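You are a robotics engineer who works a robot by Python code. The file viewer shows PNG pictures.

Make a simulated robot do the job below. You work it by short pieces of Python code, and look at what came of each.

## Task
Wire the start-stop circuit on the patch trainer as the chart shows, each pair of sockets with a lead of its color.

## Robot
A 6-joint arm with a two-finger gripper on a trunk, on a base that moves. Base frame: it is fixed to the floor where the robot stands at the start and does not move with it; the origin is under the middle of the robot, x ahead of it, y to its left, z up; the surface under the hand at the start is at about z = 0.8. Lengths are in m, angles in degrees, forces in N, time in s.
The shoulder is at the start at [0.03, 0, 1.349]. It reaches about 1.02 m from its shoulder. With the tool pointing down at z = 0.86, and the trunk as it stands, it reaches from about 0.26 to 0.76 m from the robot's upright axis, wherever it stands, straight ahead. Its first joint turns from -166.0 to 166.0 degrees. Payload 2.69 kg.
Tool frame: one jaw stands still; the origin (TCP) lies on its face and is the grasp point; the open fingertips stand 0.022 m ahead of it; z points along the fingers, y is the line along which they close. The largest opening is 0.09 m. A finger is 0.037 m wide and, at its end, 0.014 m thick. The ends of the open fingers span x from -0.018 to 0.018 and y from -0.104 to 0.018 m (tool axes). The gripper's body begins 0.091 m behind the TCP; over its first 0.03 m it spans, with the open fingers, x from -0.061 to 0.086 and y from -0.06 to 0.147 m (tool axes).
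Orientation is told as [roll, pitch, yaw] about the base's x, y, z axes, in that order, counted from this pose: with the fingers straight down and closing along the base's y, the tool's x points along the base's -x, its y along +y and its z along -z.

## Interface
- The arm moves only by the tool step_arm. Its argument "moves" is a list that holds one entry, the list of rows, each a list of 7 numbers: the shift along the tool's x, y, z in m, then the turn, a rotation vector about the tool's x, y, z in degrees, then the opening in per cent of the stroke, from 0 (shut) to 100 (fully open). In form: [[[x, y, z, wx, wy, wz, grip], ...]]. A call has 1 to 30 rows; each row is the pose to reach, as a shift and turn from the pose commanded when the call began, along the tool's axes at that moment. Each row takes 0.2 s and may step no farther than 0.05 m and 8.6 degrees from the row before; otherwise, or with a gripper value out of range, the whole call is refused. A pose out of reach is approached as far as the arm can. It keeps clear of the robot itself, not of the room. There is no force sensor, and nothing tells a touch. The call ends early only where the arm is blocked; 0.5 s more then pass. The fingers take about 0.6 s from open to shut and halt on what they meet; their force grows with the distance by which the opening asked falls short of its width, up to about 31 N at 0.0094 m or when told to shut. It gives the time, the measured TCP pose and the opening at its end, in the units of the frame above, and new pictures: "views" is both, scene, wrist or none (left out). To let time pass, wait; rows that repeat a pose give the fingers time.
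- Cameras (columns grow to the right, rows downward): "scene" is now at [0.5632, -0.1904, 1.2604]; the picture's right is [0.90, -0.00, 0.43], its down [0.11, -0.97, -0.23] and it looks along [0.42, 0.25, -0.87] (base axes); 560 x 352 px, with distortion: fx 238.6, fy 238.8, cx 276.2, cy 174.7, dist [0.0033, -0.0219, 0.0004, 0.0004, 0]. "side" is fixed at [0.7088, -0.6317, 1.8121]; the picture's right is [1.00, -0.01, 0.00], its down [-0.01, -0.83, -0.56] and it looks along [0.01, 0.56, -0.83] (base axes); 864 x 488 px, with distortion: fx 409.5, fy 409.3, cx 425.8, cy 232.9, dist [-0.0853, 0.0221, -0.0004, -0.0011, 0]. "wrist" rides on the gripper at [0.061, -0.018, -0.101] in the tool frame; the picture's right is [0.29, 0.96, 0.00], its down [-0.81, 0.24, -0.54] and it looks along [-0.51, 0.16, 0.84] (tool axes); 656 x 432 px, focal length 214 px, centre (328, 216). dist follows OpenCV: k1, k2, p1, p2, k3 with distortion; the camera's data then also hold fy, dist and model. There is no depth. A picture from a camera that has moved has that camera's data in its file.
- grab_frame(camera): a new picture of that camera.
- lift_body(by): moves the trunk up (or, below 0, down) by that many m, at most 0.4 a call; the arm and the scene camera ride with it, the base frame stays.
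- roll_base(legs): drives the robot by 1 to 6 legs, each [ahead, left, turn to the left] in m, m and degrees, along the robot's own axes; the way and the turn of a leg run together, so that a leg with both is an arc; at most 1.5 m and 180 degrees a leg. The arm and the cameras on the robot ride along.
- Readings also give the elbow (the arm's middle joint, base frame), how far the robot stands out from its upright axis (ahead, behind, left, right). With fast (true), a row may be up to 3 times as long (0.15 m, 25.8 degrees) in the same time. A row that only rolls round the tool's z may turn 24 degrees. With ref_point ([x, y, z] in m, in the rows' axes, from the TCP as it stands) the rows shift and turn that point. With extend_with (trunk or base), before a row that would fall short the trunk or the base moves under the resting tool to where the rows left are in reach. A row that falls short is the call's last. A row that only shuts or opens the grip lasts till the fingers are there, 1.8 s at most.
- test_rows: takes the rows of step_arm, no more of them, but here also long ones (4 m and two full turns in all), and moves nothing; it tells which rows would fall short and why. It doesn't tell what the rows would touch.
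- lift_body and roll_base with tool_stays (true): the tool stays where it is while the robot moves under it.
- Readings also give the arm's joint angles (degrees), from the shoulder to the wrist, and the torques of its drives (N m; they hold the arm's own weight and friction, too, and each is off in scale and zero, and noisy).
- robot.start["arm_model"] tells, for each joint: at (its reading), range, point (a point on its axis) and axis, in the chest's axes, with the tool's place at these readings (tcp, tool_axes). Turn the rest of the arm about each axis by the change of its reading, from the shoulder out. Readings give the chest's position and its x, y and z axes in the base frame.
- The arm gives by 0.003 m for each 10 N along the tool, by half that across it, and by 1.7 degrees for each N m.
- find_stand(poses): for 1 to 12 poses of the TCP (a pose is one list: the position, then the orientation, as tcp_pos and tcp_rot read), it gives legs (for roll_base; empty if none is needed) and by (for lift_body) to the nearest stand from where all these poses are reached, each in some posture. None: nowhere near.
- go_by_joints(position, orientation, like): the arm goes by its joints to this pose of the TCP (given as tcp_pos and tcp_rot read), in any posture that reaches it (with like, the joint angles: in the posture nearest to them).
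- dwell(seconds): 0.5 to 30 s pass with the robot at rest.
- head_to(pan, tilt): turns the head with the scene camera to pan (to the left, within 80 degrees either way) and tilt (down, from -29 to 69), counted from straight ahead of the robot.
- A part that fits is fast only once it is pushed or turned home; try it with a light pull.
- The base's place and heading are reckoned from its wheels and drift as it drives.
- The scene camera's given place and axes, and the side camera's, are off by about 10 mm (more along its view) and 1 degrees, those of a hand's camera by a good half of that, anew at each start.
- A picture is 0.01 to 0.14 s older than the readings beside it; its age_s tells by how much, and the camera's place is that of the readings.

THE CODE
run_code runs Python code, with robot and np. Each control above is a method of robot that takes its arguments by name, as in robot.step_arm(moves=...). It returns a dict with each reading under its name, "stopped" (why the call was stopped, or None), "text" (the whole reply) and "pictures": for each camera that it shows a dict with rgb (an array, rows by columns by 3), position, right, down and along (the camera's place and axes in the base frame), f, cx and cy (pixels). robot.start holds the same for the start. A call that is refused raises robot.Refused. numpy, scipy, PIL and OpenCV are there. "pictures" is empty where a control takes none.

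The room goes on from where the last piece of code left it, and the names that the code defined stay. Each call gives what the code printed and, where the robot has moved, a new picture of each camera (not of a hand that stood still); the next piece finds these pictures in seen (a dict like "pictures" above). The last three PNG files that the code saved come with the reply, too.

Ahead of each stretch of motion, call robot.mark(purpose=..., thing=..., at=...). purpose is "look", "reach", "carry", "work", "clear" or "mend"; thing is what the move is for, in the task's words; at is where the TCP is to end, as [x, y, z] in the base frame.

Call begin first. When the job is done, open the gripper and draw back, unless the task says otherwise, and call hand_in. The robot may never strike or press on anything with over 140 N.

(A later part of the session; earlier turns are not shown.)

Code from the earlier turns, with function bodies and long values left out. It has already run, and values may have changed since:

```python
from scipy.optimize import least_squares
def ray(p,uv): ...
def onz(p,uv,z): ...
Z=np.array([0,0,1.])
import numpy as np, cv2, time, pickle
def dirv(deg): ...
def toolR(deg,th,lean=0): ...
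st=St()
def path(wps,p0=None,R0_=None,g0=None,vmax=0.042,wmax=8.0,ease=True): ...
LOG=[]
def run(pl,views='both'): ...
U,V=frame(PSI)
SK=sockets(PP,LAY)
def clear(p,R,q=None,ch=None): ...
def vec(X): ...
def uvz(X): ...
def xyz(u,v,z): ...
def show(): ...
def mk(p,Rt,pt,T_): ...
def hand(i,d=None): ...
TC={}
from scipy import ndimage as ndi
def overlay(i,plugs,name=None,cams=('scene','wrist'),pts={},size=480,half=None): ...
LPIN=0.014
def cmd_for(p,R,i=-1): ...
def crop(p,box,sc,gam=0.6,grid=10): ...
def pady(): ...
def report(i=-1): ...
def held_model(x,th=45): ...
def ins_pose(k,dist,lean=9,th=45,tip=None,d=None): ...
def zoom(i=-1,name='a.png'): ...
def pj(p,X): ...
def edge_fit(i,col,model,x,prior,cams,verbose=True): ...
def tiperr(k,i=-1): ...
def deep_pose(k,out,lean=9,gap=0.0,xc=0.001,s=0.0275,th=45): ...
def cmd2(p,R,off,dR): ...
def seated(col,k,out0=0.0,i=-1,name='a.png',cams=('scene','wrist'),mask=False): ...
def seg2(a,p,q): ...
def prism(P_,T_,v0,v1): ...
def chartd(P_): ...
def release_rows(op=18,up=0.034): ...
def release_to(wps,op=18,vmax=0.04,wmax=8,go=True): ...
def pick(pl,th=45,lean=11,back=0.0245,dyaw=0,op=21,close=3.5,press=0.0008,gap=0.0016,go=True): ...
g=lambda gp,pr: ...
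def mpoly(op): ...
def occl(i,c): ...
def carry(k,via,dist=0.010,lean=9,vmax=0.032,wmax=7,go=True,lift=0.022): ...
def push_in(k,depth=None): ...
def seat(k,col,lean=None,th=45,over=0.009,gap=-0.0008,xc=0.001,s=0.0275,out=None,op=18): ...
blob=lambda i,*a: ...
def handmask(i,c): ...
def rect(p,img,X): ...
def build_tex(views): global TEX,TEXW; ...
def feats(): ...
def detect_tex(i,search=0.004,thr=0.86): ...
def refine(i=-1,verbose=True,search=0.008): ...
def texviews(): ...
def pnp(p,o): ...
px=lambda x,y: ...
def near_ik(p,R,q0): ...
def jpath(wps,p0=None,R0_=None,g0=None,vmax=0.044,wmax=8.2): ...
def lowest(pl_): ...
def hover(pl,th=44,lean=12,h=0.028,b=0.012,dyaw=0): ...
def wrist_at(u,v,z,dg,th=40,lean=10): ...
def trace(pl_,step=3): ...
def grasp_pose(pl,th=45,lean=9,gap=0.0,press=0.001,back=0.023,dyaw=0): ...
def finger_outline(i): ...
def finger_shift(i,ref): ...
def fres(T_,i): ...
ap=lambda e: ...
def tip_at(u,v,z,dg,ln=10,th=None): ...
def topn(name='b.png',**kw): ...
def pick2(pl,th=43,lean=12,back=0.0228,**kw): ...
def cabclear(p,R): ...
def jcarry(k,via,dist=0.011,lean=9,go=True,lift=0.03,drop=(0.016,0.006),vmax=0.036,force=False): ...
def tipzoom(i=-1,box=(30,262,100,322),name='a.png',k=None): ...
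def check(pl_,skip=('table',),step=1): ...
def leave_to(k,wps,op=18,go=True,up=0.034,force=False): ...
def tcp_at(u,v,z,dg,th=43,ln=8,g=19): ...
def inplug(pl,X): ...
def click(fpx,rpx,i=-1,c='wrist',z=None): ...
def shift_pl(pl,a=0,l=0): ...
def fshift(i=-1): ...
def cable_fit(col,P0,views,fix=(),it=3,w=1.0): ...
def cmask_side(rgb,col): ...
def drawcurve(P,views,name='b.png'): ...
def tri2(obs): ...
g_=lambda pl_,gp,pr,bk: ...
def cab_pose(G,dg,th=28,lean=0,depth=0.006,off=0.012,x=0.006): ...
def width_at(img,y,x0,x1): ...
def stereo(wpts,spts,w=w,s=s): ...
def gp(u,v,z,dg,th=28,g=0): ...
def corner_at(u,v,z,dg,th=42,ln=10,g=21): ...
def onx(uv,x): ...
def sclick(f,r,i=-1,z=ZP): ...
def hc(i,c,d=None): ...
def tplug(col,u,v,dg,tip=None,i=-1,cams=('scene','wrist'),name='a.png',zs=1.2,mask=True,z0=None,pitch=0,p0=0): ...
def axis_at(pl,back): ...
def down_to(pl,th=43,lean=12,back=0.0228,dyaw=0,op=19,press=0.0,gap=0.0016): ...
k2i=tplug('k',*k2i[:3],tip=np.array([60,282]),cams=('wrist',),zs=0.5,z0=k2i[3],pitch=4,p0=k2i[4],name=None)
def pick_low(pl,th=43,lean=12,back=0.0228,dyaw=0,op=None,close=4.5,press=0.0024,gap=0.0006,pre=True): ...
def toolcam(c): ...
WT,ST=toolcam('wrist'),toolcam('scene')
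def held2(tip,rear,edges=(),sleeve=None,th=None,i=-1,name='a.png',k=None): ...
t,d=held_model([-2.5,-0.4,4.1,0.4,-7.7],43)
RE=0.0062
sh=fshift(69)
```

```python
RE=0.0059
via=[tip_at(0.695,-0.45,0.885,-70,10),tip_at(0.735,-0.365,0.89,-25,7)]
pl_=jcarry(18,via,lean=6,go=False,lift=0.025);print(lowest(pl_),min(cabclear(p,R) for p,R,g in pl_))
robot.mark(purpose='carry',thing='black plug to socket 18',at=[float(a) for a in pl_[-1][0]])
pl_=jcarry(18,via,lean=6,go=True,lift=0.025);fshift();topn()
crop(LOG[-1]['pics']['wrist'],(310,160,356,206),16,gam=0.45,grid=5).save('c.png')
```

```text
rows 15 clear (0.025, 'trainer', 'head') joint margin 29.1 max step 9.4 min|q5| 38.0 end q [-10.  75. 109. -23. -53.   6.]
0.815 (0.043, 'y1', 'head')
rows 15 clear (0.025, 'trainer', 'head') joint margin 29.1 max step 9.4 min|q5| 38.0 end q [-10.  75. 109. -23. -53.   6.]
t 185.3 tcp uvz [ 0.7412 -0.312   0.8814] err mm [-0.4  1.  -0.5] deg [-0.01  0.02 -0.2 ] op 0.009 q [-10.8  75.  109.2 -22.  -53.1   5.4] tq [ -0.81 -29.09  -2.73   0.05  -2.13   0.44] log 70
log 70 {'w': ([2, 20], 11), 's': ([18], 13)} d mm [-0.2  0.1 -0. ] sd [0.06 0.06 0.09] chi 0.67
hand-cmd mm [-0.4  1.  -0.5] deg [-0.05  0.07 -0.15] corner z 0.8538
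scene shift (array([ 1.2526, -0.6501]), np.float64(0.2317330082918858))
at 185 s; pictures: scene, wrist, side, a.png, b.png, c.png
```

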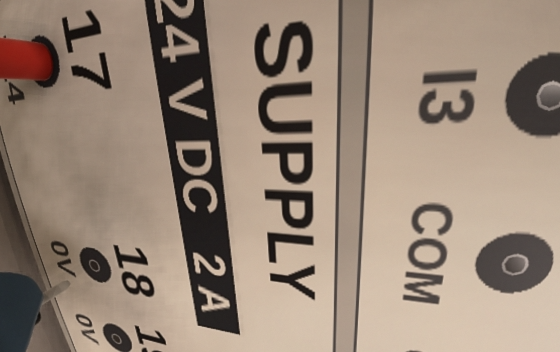

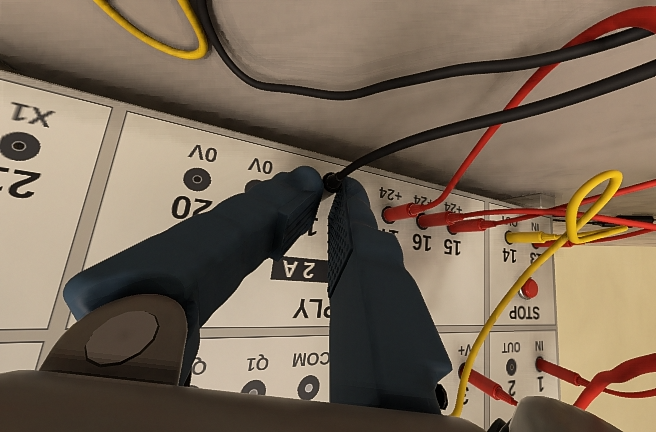

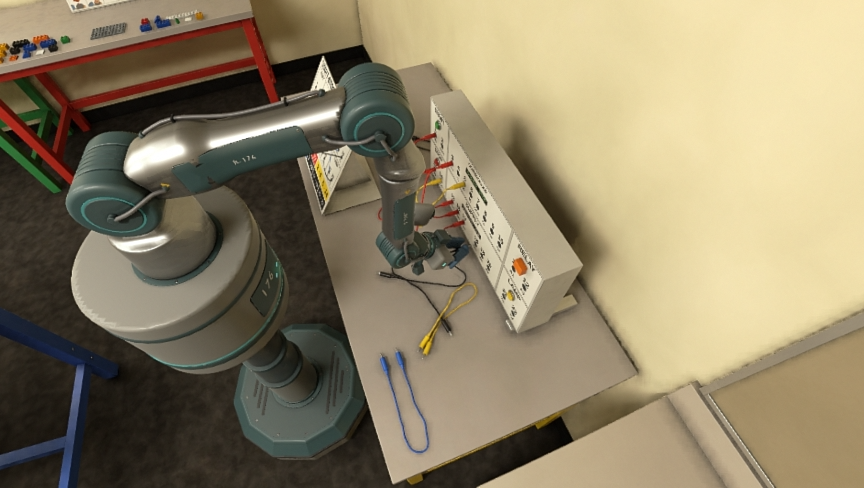

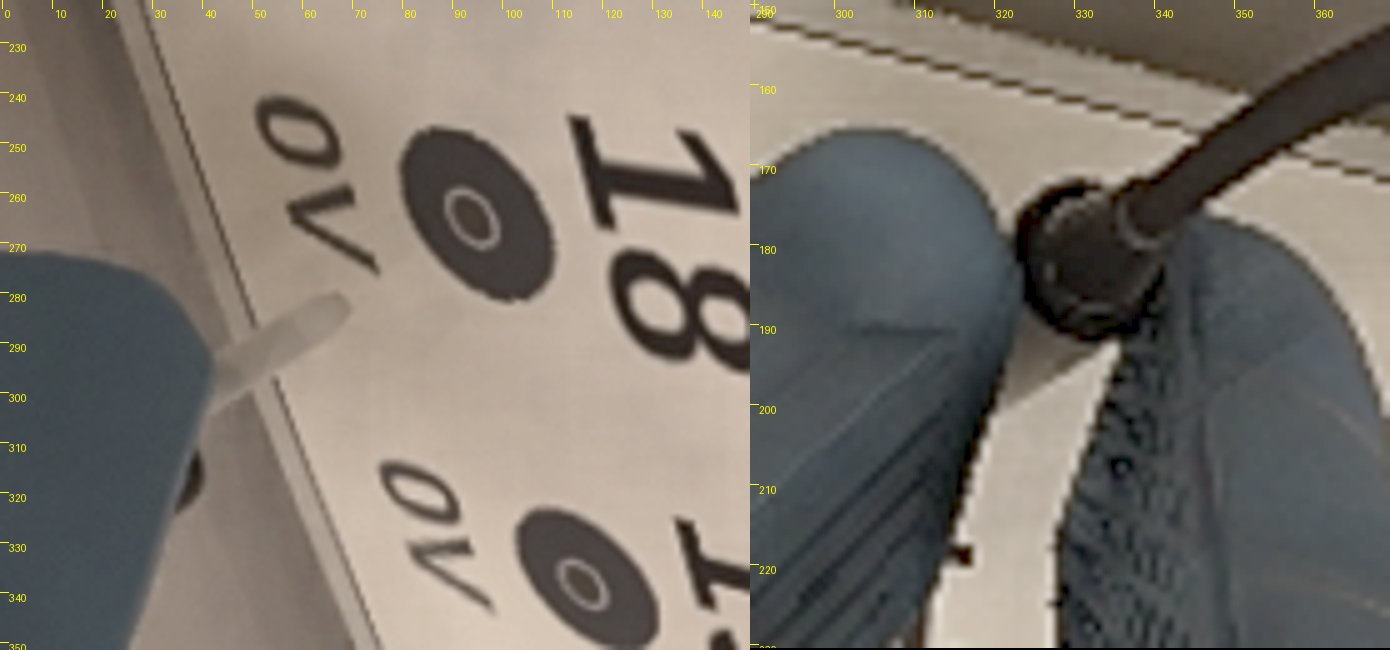

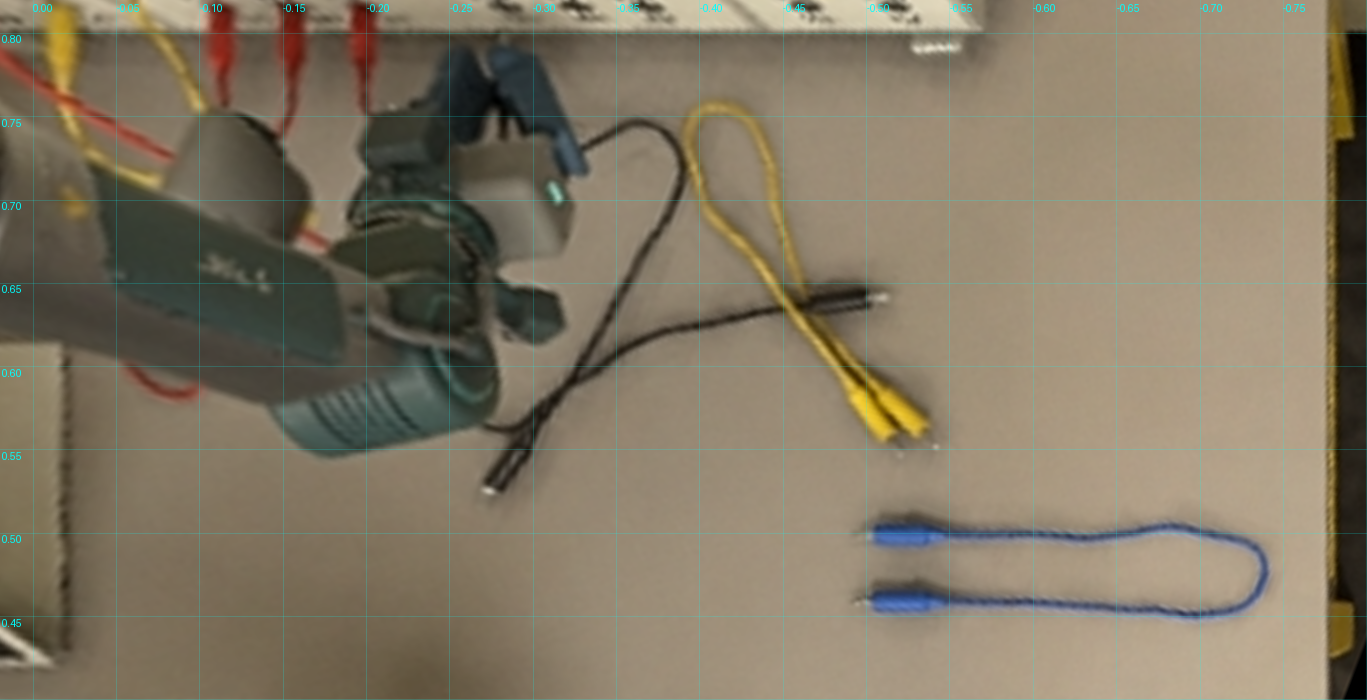

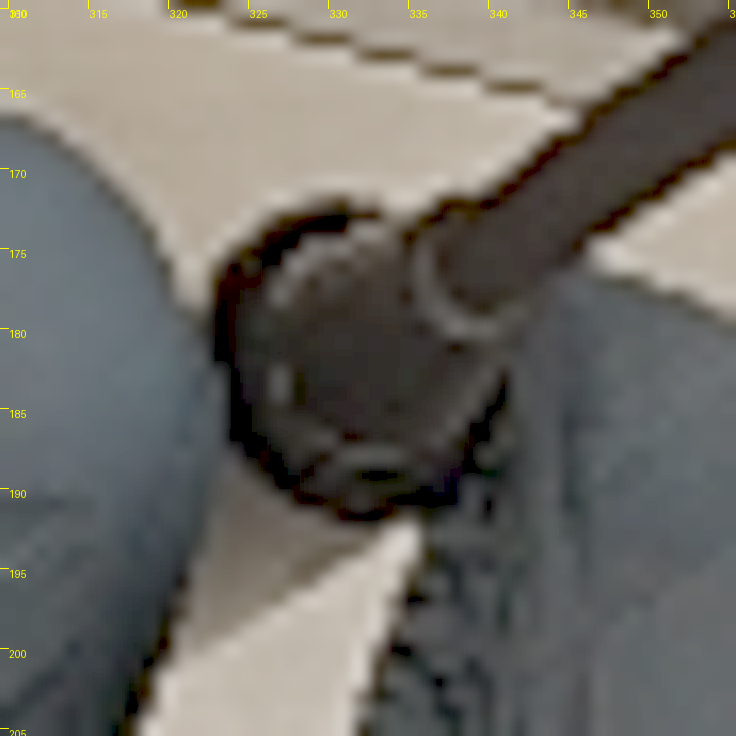

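```python
held2((68.8,282.2),(332.2,182),[(322,199.5),(333,193.2)],(339.3,176.2),th=46,k=18,name=None)
robot.mark(purpose='work',thing='push black plug into socket 18',at=[float(a) for a in ins_pose(18,-0.008,6,46)[0]])
push_in(18,0.0082)
```

```text
held x [  0.9  -0.4   3.9  -0.5 -10.4] sd [0.2 0.1 0.2 0.4 0.4] res [-0.2 -0.2 -1.1  0.2  1.9 -0.5 -0.1  0. ] room 0.0145 dir [ 1.    -0.024  0.019]
tip - 18 [-11.2  -0.    0.5]
tip - socket mm [-11.2  -0.    0.5] dir [ 1.    -0.024  0.019]
t 186.5 tcp uvz [ 0.76   -0.3147  0.8826] err mm [-2.7 -0.8  0.4] deg [-0.23  0.2  -0.19] op 0.0087 q [-10.5  74.5 105.8 -25.1 -48.    7.5] tq [  0.59 -33.58  -5.73   0.56  -2.93   0.41] log 71
log 71 {'w': ([2, 20], 12), 's': ([], 8)} d mm [ 0.2  0.7 -0.3] sd [0.08 0.05 0.08] chi 0.68
hand-cmd mm [-2.4 -0.3  0.2] deg [-0.23  0.35 -0.06] corner z 0.8547
tip - socket mm [ 7.6 -1.3  0.5] dir [ 1.     0.001 -0.005]
room mm 14.5
at 187 s; pictures: scene, wrist, side, a.png
```

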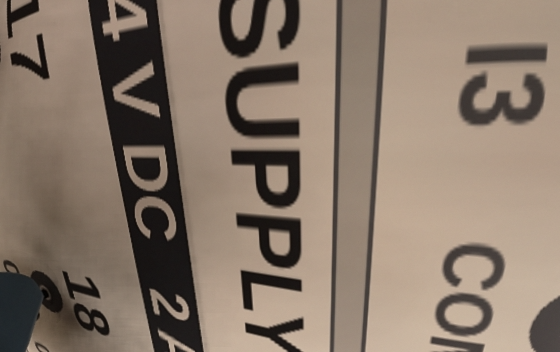

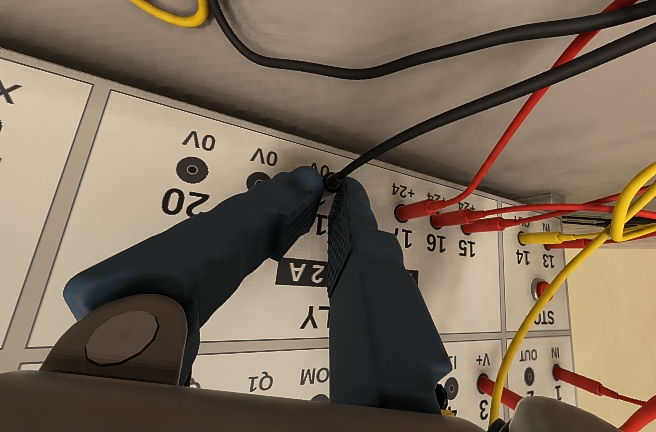

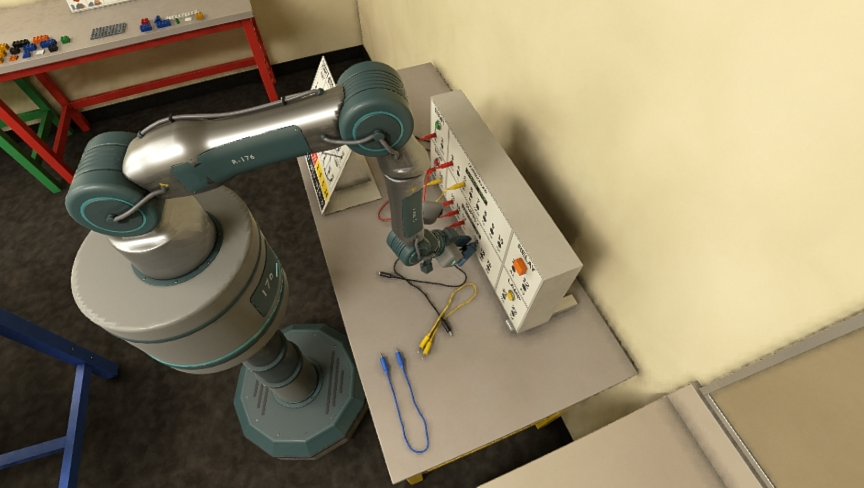

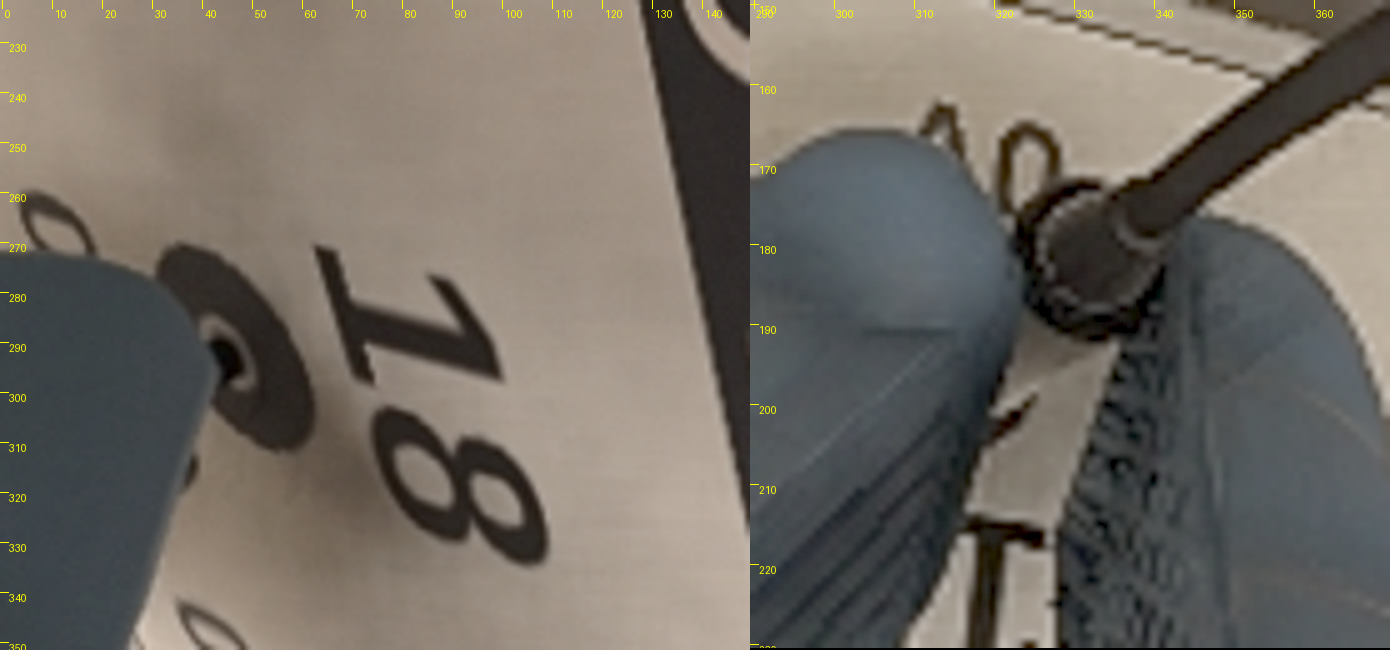

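```python
robot.mark(purpose='work',thing='press black plug home in socket 18 and try it',at=[float(a) for a in deep_pose(18,0,6)[0]])
seat(18,'k',lean=6,th=45,op=19)
seated('k',18,name='b.png')
```

```text
tip - socket mm [ 7.6 -1.3  0.5] dir [ 1.     0.001 -0.005]
rows 14 clear (0.012, 'plug5', 'head') joint margin 41.3 max step 4.8 min|q5| 44.0 end q [-14.  76. 105. -12. -46.   9.]
t 190.4 tcp uvz [ 0.7624 -0.3121  0.87  ] err mm [ 1.   0.9 -1.2] deg [0.13 0.14 0.45] op 0.0104 q [-14.5  75.  105.5 -12.  -46.    8.4] tq [  2.01 -29.9   -2.07   0.81  -1.91   0.44] log 72
log 72 {'w': ([21, 20], 12), 's': ([], 2)} d mm [0.1 0.2 0.1] sd [0.08 0.1  0.08] chi 0.76
hand-cmd mm [ 1.7  1.  -0. ] deg [0.06 0.21 0.34] corner z 0.8433
  edges {'scene': 19, 'wrist': 23} median px 0.16 sd [0.1 0.4 0.4 0.1 0.1]
socket 18 gap mm 0.2 pitch,yaw [ 1.  -2.5] off [-0.4 -0.8]
  edges {'scene': 19, 'wrist': 23} median px 0.16 sd [0.1 0.4 0.4 0.1 0.1]
socket 18 gap mm 0.2 pitch,yaw [ 1.  -2.5] off [-0.4 -0.8]
at 190 s; pictures: scene, wrist, side, a.png, b.png
```

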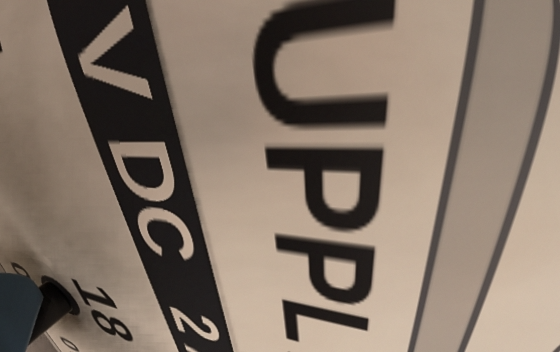

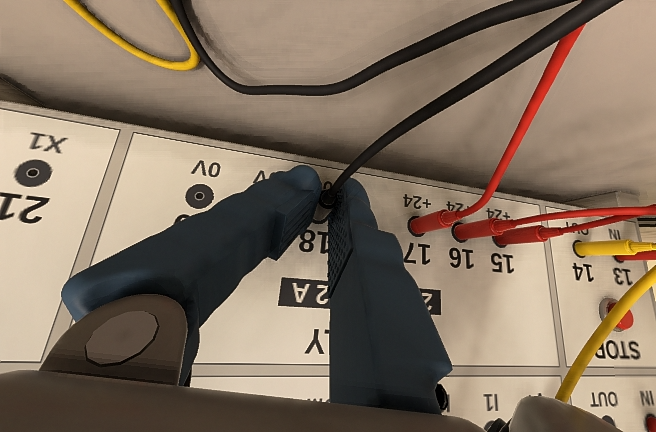

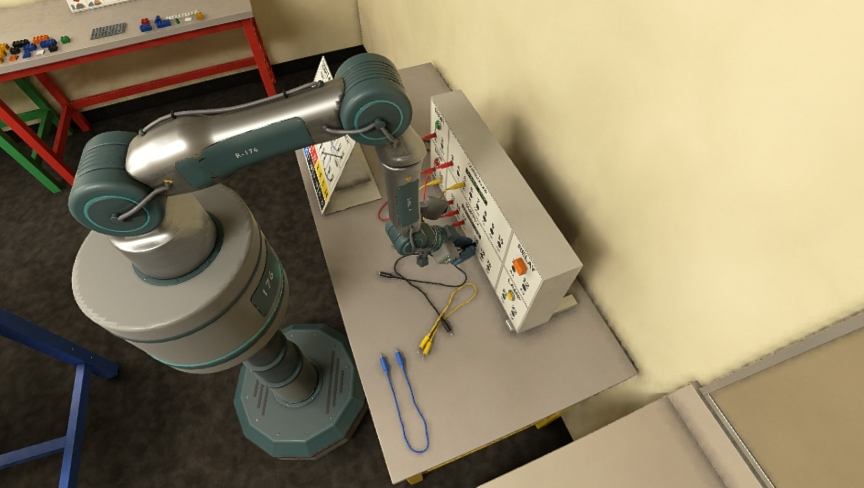

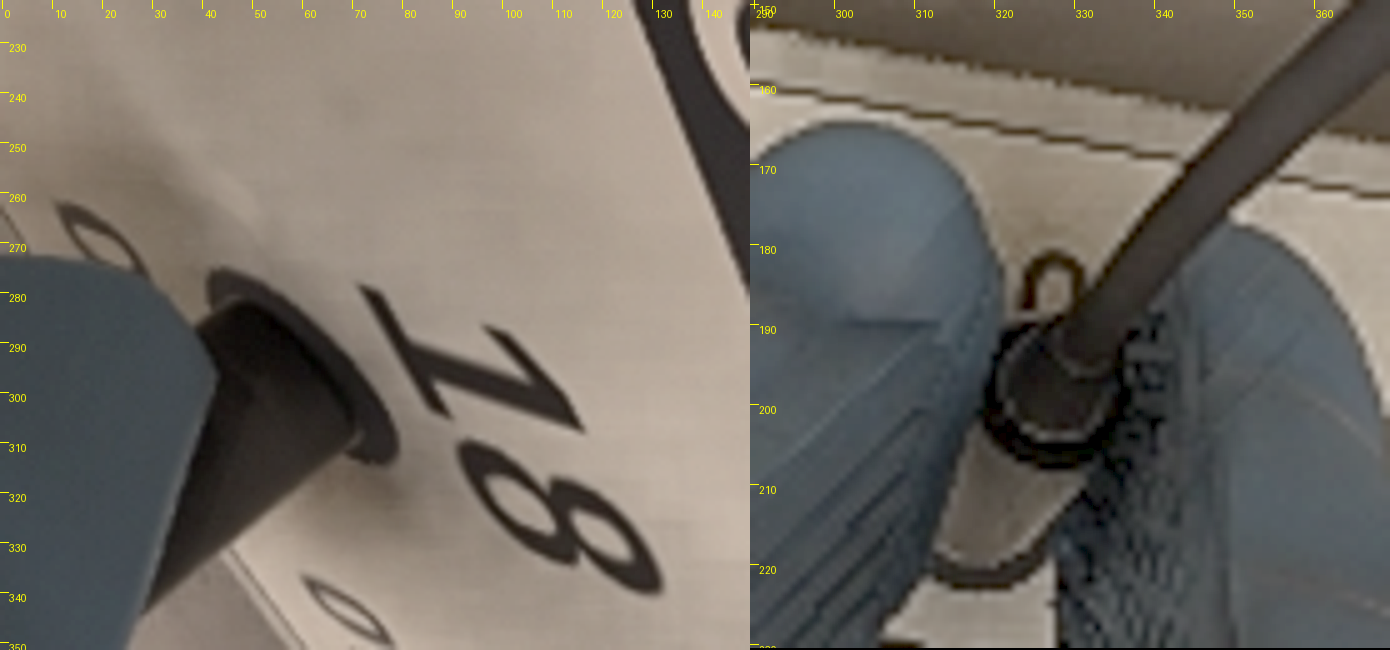

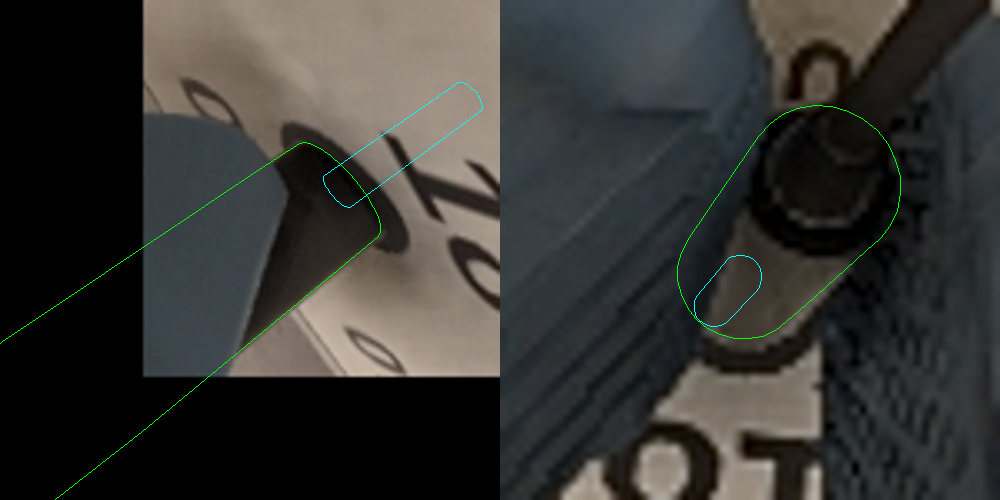

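```python
G=xyz(0.666,-0.434,0.811)
pc,Rc_=cab_pose(G,38,th=21,depth=0.014,off=0.006,x=0.004)
wps=[tcp_at(0.715,-0.365,0.925,15,35,4),(pc+0.05*Z,toolR(35,23,0),19),(pc+0.028*Z,Rc_,19)]
robot.mark(purpose='mend',thing='yellow lead lying over the black plug',at=[float(a) for a in wps[-1][0]])
pl_=leave_to(18,wps,op=19,go=True)
crop(LOG[-1]['pics']['wrist'],(200,0,460,230),5,gam=0.6,grid=20).save('a.png')
```

```text
rows 7 clear (0.044, 'trainer', 'mfin') joint margin 35.1 max step 16.0 min|q5| 19.0 end q [  4.  71. 102. -80. -19.  18.]
lowest finger z 0.859
t 194.2 tcp uvz [ 0.662  -0.4306  0.8543] err mm [ 0.7 -0.6  0.8] deg [-0.   -0.    0.06] op 0.0175 q [  3.7  70.7 103.  -77.5 -18.8  16.6] tq [ -0.66 -29.04  -3.78   0.05  -1.27   0.41] log 73
log 73 {'w': ([22, 19, 20], 9), 's': ([19, 20], 13)} d mm [ 0.2  0.2 -0.5] sd [0.21 0.14 0.23] chi 1.23
hand-cmd mm [ 0.5 -0.9  0.7] deg [-0.15  0.03  0.01] corner z 0.8273
at 194 s; pictures: scene, wrist, side, a.png
```

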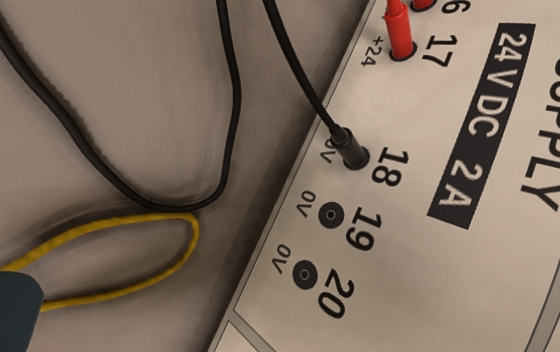

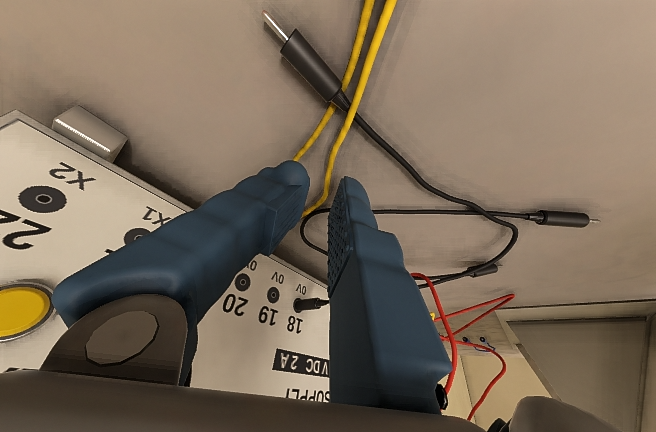

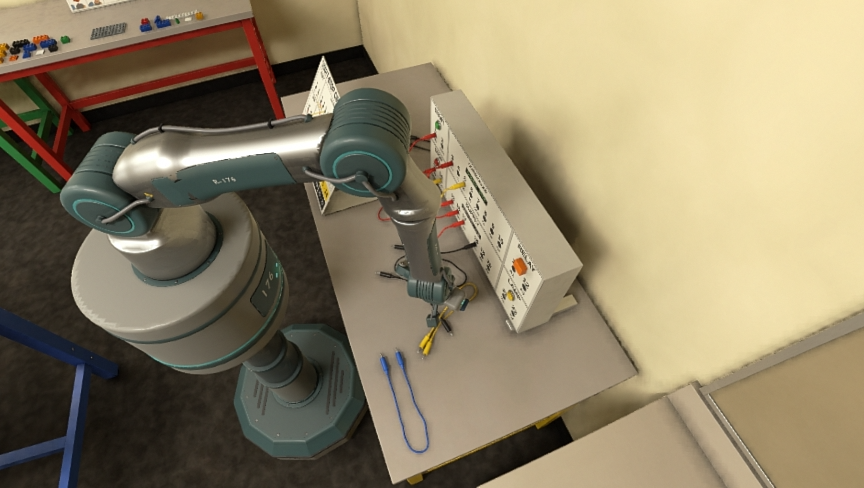

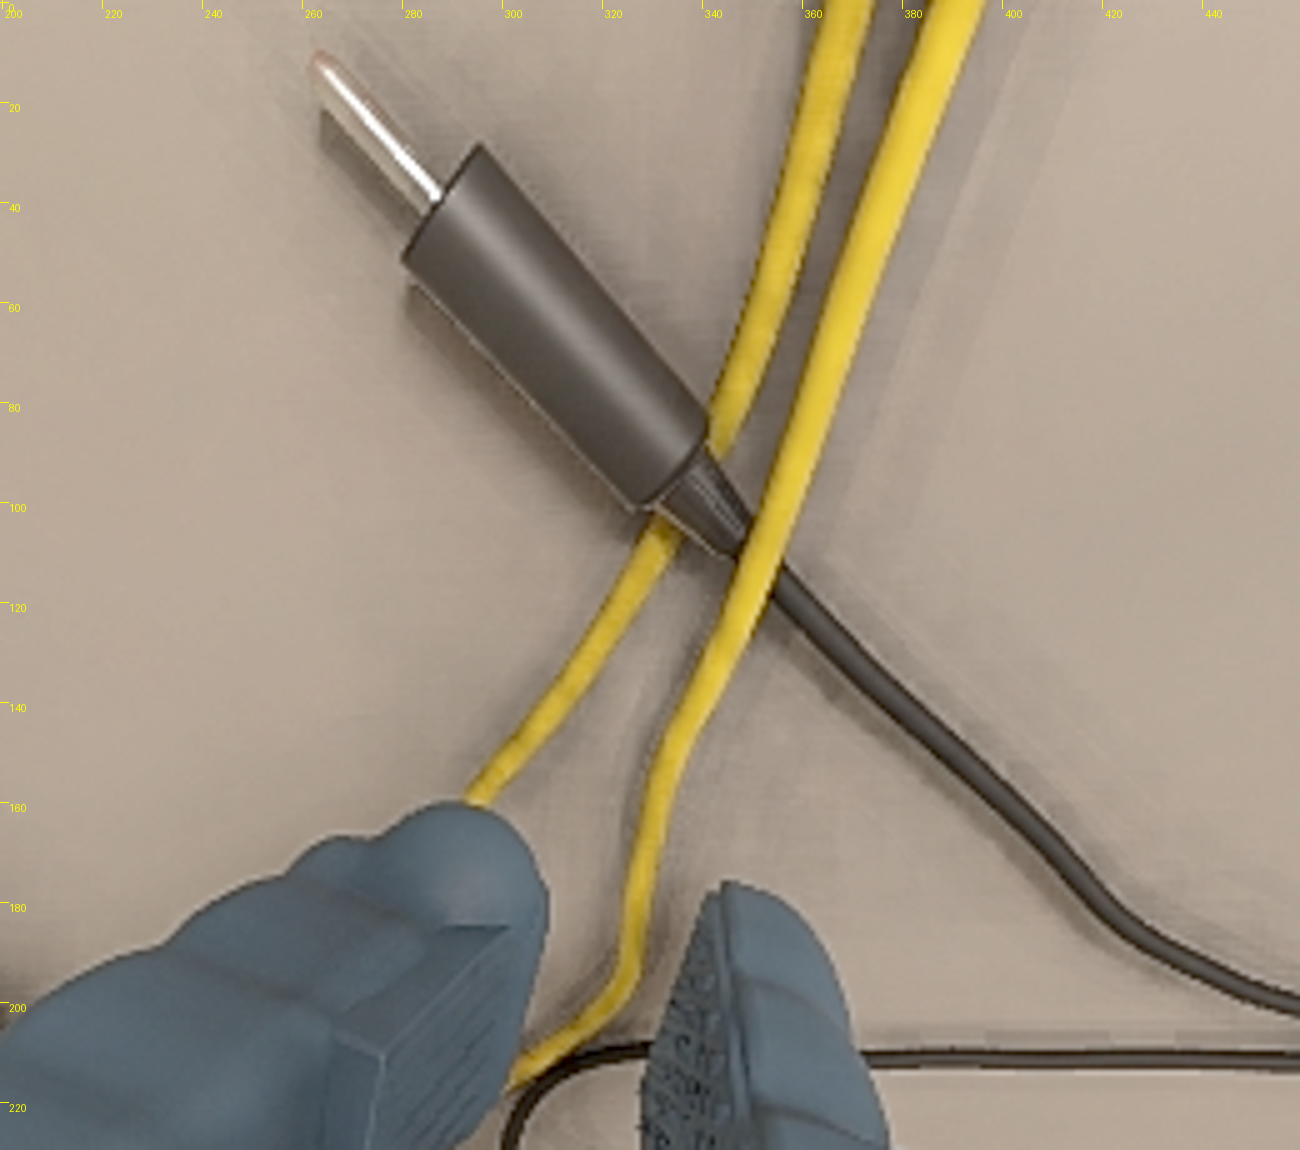

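```python
LOG[73]['ss']=fshift(73)*0
w=hc(73,'wrist');s=hc(73,'scene');a=LOG[73]['pics']['wrist']['rgb'].astype(float);F=((a[...,0]+a[...,1])/2-a[...,2])/(a.sum(2)+15)
def ywidth(y,x):
    xs=np.arange(x-11,x+11,.05);pr=ndi.map_coordinates(F,[np.full_like(xs,y),xs],order=1);h=(np.percentile(pr,85)+np.median(np.r_[pr[:20],pr[-20:]].clip(0,.08)))/2;m=pr>h;lab,n=ndi.label(m);m=lab==lab[len(xs)//2];return xs[m].mean(),m.sum()*.05
for nm,pts in(('first',[(10,386),(40,374),(70,363),(100,354),(130,343),(150,334),(170,329),(190,326)]),('second',[(10,366),(40,359),(70,349),(120,323),(140,310),(155,299)])):
    for y,x in pts:
        xc,wd=ywidth(y,x);x2,_=ywidth(y+4,xc-1.5);x1,_=ywidth(y-4,xc+1.5);wd*=np.cos(np.arctan((x2-x1)/8))
        X=onz(w,(xc,y),.802);dz=(X-w['position'])@w['along'];print(nm,y,round(xc,1),round(wd,2),'dia if on table',round(wd*dz/214*1e3,2),uvz(X).round(3),'z cam',uvz(w['position'])[2].round(3))
stereo([(327,185),(325,195),(320,203),(310,210)],[(0,271),(30,252),(60,235),(100,220),(140,215),(180,215)],w,s)
k2o=tplug('k',*click((288,40),(333,93)),cams=('wrist',),zs=0.2,pitch=3,name='b.png')
```

```text
scene shift (array([ 1.5005, -1.699 ]), np.float64(0.1156683696989354))
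first 10 387.2 11.18 dia if on table 4.84 [ 0.6   -0.483  0.802] z cam 0.931
first 40 375.8 10.08 dia if on table 4.76 [ 0.609 -0.477  0.802] z cam 0.931
first 70 365.4 8.98 dia if on table 4.66 [ 0.619 -0.469  0.802] z cam 0.931
first 100 355.7 8.26 dia if on table 4.76 [ 0.631 -0.458  0.802] z cam 0.931
first 130 343.8 7.67 dia if on table 4.97 [ 0.647 -0.447  0.802] z cam 0.931
first 150 333.9 6.65 dia if on table 4.71 [ 0.661 -0.438  0.802] z cam 0.931
first 170 328.7 6.3 dia if on table 4.9 [ 0.675 -0.425  0.802] z cam 0.931
first 190 325.9 6.9 dia if on table 5.95 [ 0.69  -0.409  0.802] z cam 0.931
second 10 366.9 10.82 dia if on table 4.71 [ 0.607 -0.488  0.802] z cam 0.931
second 40 358.9 9.35 dia if on table 4.44 [ 0.615 -0.481  0.802] z cam 0.931
second 70 349.9 8.93 dia if on table 4.67 [ 0.625 -0.473  0.802] z cam 0.931
second 120 324.4 7.02 dia if on table 4.42 [ 0.653 -0.459  0.802] z cam 0.931
second 140 311.1 6.54 dia if on table 4.5 [ 0.669 -0.453  0.802] z cam 0.931
second 155 298.5 6.4 dia if on table 4.73 [ 0.685 -0.449  0.802] z cam 0.931
(327, 185) [ 0.6829 -0.4161  0.8062] miss 0.3 depth 0.1737 [ 41. 246.]
(325, 195) [ 0.6919 -0.4072  0.8057] miss 0.2 depth 0.1841 [ 76. 228.]
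(320, 203) [ 0.7025 -0.401   0.8055] miss 0.4 depth 0.1935 [109. 218.]
(310, 210) [ 0.7184 -0.3968  0.8042] miss 0.2 depth 0.2052 [145. 215.]
click len 0.0312
  edges {'wrist': 81} median px 0.09 sd [0.1 0.1 0.4 0.2 0.9]
plug u,v,dir,z,pitch [  0.6417  -0.5017 -81.4789   0.8066   0.2227] moved [ 0.2 -0.4  1.5 -0.   0.2]
at 194 s; pictures: b.png
```

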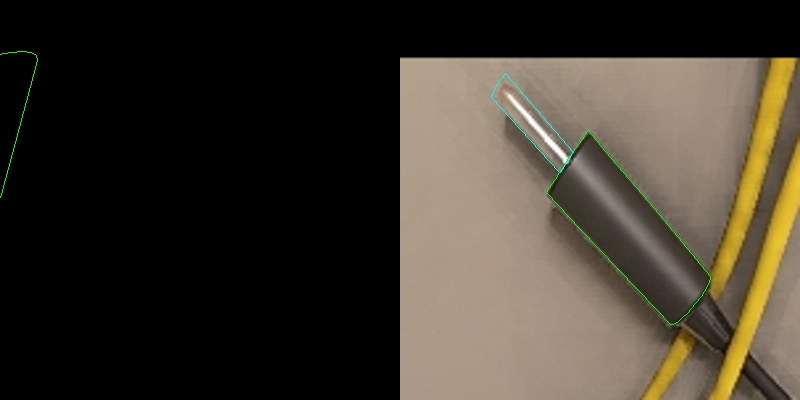

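```python
def cab_low(u,v,dg,zc,th=15,lean=4,gap=0.002,back=0.013):
    R=toolR(dg,th,lean);d=dirv(dg);l=np.cross(Z,d)
    return xyz(u,v,zc)-d*back+l*(0.002+gap)-R@np.array([.018,pady(),.022]),R
g=lambda zc,gp:cmd_for(*cab_low(0.6625,-0.437,36,zc,gap=gp))
A,B,C=g(0.814,.003),g(0.804,.0025),g(0.7995,.002)
pl_=path([(*A,13),(*B,12)],vmax=0.018,wmax=5)+[(*C,12),(*C,12),(*C,0)]
ok=check(pl_)
robot.mark(purpose='mend',thing='yellow lead lying over the black plug',at=[float(a) for a in C[0]])
if ok: run(pl_);show();refine();report();zoom()
```

```text
rows 7 clear (0.029, 'table', 'mfin') joint margin 43.0 max step 17.8 min|q5| 16.0 end q [   3.   75.   95. -110.  -16.   52.]
t 196.1 tcp uvz [ 0.6621 -0.4377  0.8247] err mm [ 0.9 -0.5  0.3] deg [-0.    0.09 -0.02] op 0.0003 q [   2.9   74.5   95.8 -108.3  -15.8   51.2] tq [ -0.27 -30.19  -3.53   0.1   -1.04   0.38] log 74
log 74 {'w': ([19, 20], 8), 's': ([19, 20], 9)} d mm [-1.   0.4 -0.2] sd [0.22 0.14 0.21] chi 0.67
hand-cmd mm [ 0.8 -0.3  0.9] deg [-0.08  0.08 -0.09] corner z 0.7996
at 196 s; pictures: scene, wrist, side, a.png
```

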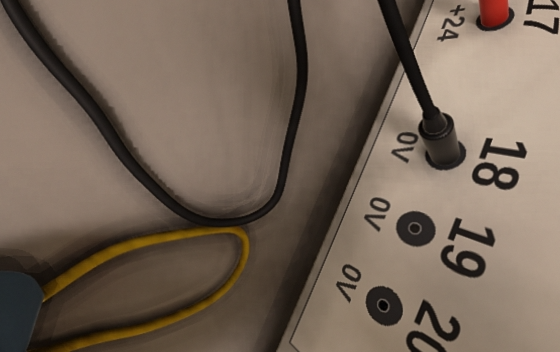

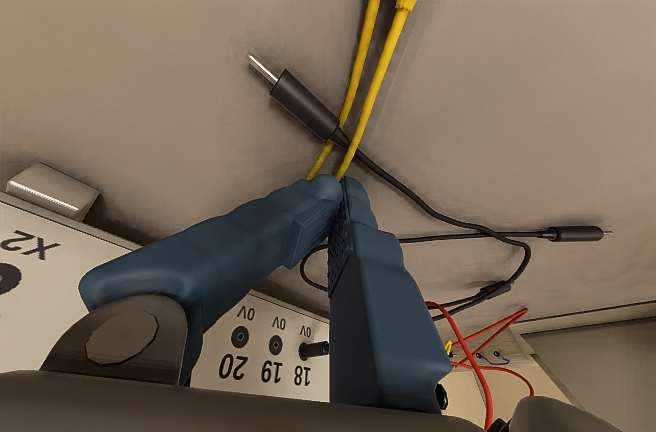

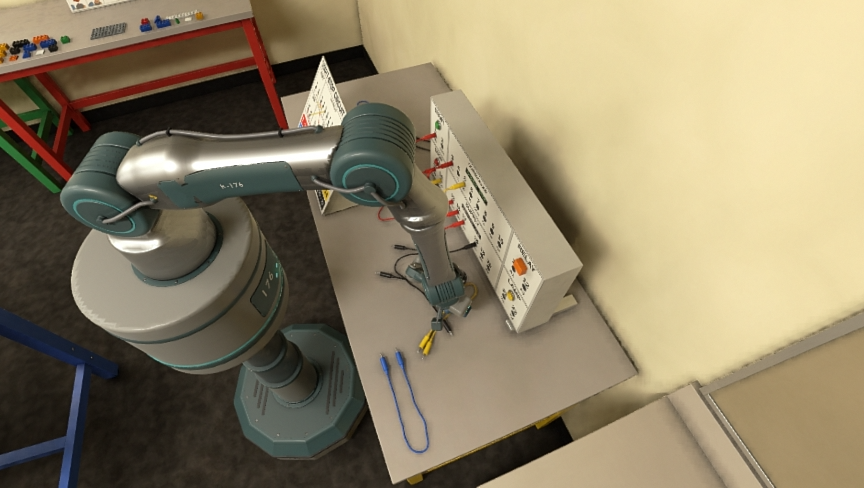

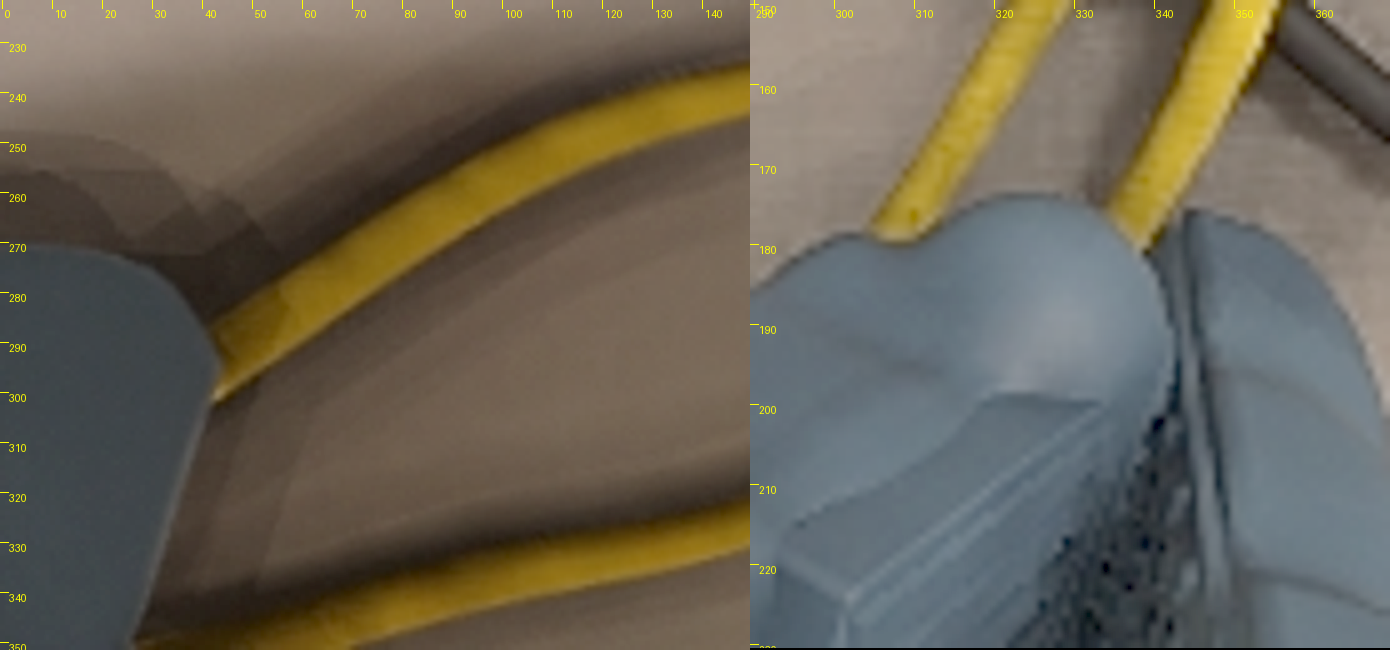

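```python
p0=st.cp.copy();R=st.cR.copy()
run([(p0+0.006*Z,R,0),(p0+0.015*Z,R,0)]);show();refine();zoom()
```

```text
t 196.9 tcp uvz [ 0.662  -0.4372  0.8407] err mm [ 0.9 -0.1  1.3] deg [-0.    0.09 -0.02] op 0.0003 q [   2.9   72.5   97.4 -109.4  -15.9   52.4] tq [ -0.13 -29.71  -4.82   0.14  -1.16   0.45] log 75
log 75 {'w': ([19, 20], 8), 's': ([19, 20], 10)} d mm [-0.7  0.5 -0.6] sd [0.21 0.16 0.2 ] chi 0.75
at 197 s; pictures: scene, wrist, side, a.png
```

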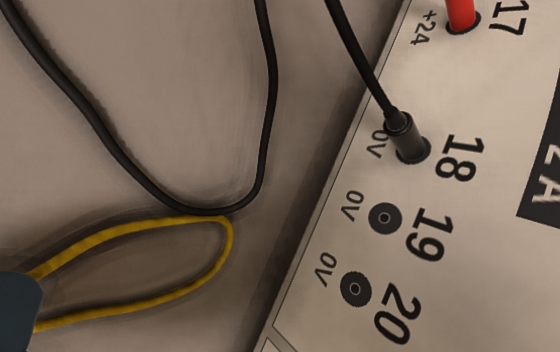

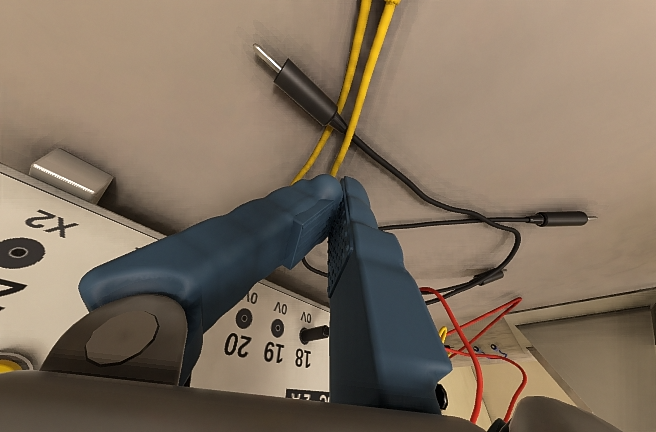

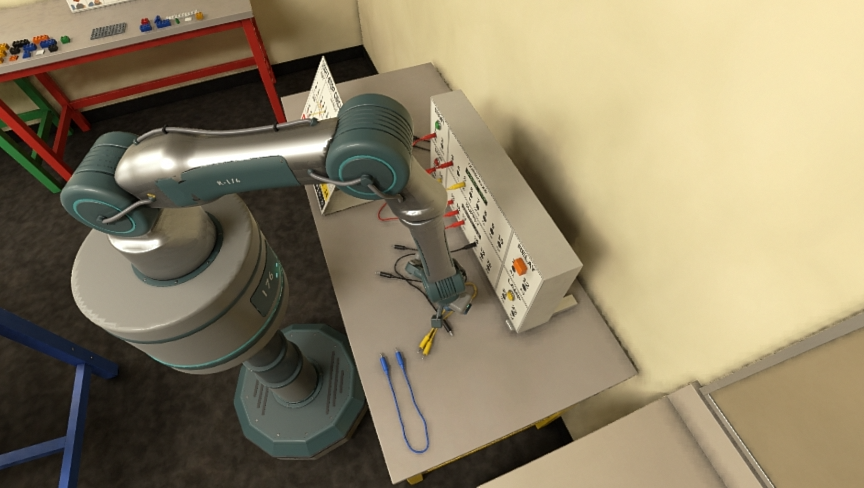

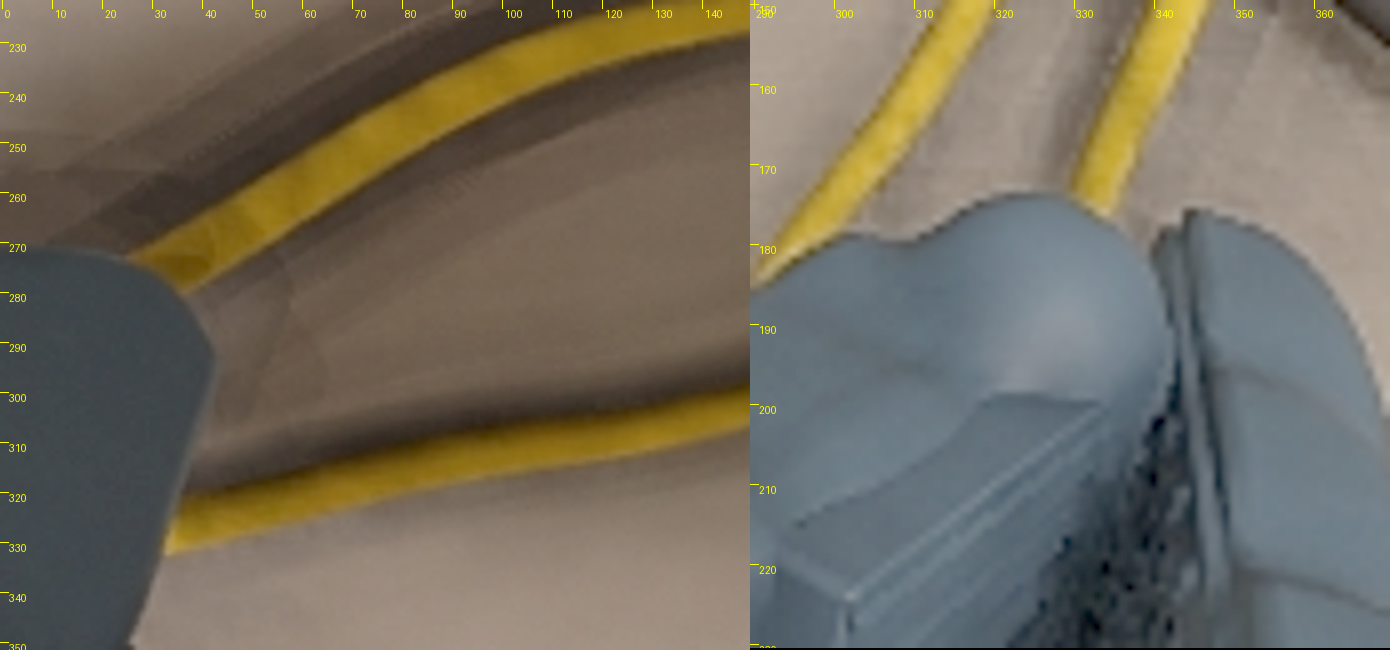

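```python
sp=robot.grab_frame(camera='side')['pictures']['side'];LOG[-1]['pics']['side']=sp
crop(sp,(405,320,460,370),16,0.7,10).save('c.png')
ya=sclick((420,347),(427.5,337.5));yb=sclick((425,353),(430,341.5))
ph,Rh=hover(ya,th=43,lean=12,h=0.03,b=0.0)
wps=[(st.cp+0.025*Z,st.cR,8),tcp_at(0.625,-0.47,0.90,-20,30,6,19),tcp_at(0.585,-0.485,0.895,-85,40,10,19),(ph+0.012*Z,toolR(ya[2]+6,43,12),19),(ph,Rh,19)]
pl_=jpath(wps);ok=check(pl_);trace(pl_,3);print(lowest(pl_))
```

```text
[   0.557   -0.514 -148.388] 0.031
[   0.563   -0.533 -134.141] 0.032
rows 27 clear (0.027, 'trainer', 'wrist') joint margin 26.4 max step 13.8 min|q5| 16.0 end q [-10.  81.  83. 136. -55.   1.]
0 [ 0.663 -0.438  0.861] [   3.   70.   99. -113.  -16.   56.] (0.066, 'table', 'mfin')
3 [ 0.61  -0.383  0.885] [  4.  66. 113. -81. -25.  36.] (0.083, 'table', 'mfin')
6 [ 0.623 -0.411  0.895] [  5.  66. 119. -41. -32.  16.] (0.093, 'table', 'mfin')
9 [ 0.625 -0.473  0.9  ] [  5.  65. 121. -12. -37.   9.] (0.1, 'table', 'mfin')
12 [ 0.626 -0.491  0.9  ] [ -1.  66. 120.  14. -40.  14.] (0.1, 'table', 'mfin')
15 [ 0.615 -0.475  0.896] [-10.  68. 119.  41. -42.  22.] (0.092, 'table', 'mfin')
18 [ 0.571 -0.495  0.896] [-13.  70. 116.  66. -45.  24.] (0.09, 'table', 'mfin')
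21 [ 0.553 -0.518  0.895] [-12.  73. 106.  97. -48.  14.] (0.087, 'table', 'mfin')
24 [ 0.576 -0.507  0.874] [-11.  77.  90. 127. -52.   2.] (0.05, 'trainer', 'wrist')
26 [ 0.579 -0.503  0.857] [-10.  81.  83. 136. -55.   1.] (0.027, 'trainer', 'wrist')
0.824
at 197 s; pictures: c.png
```

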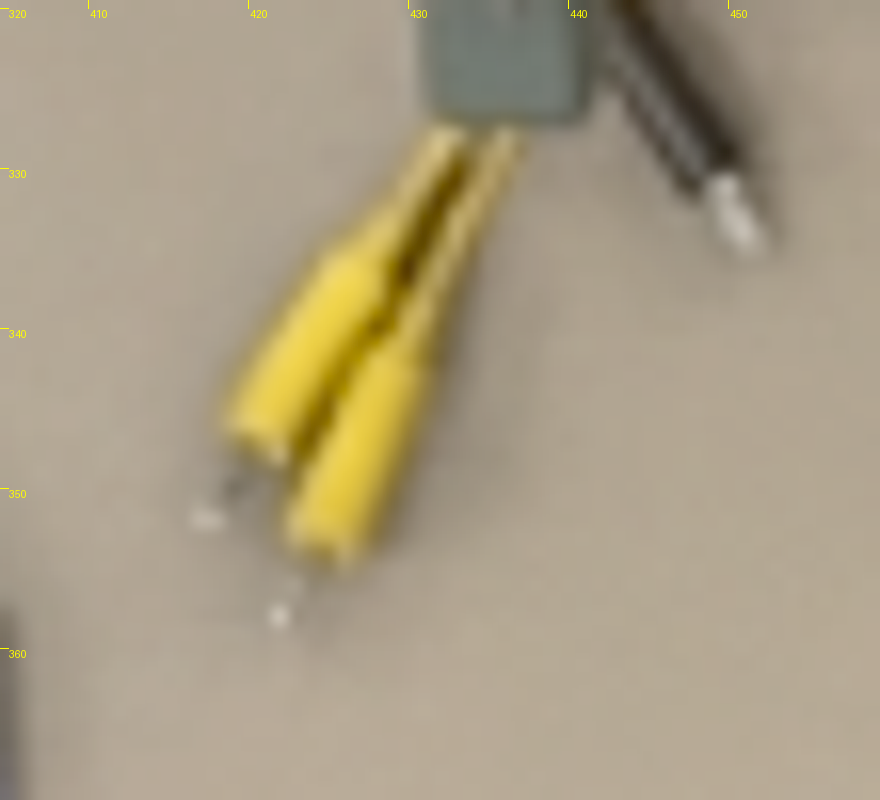

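```python
ph,Rh=hover((ya[0],ya[1],-143),th=43,lean=10,h=0.028,b=-0.01)
wps=[(st.cp+0.03*Z-0.01*U,toolR(25,20,4),10),tcp_at(0.625,-0.465,0.89,-25,32,6,19),tcp_at(0.595,-0.49,0.885,-85,40,9,19),(ph+0.008*Z,toolR(-135,43,10),19),(ph,Rh,19)]
pl_=path(wps);ok=check(pl_)
robot.mark(purpose='reach',thing='yellow plug whose cable lies over the black plug',at=[float(a) for a in ph])
if ok:
    run(pl_);show();refine();report();LOG[-1]['ss']=fshift()
    crop(LOG[-1]['pics']['wrist'],(270,60,400,200),8,gam=0.8,grid=10).save('a.png')
```

```text
rows 25 clear (0.044, 'trainer', 'wrist') joint margin 25.2 max step 20.8 min|q5| 16.0 end q [ -9.  80.  86. 132. -52.  -1.]
t 203.1 tcp uvz [ 0.5716 -0.5081  0.8555] err mm [ 0.9 -0.3  0.4] deg [-0.01  0.11  0.02] op 0.0167 q [ -9.7  79.5  87.  131.8 -52.    0.1] tq [ -0.51 -30.98  -3.92  -0.17  -2.21   0.33] log 76
log 76 {'w': ([], 0), 's': ([], 0)} d mm [0. 0. 0.] sd [0.7 0.7 0.7] chi None
hand-cmd mm [0.8 0.8 0.5] deg [0.03 0.08 0.06] corner z 0.8281
scene shift (array([7.7552, 3.191 ]), np.float64(0.2558143993747651))
at 203 s; pictures: scene, wrist, side, a.png
```

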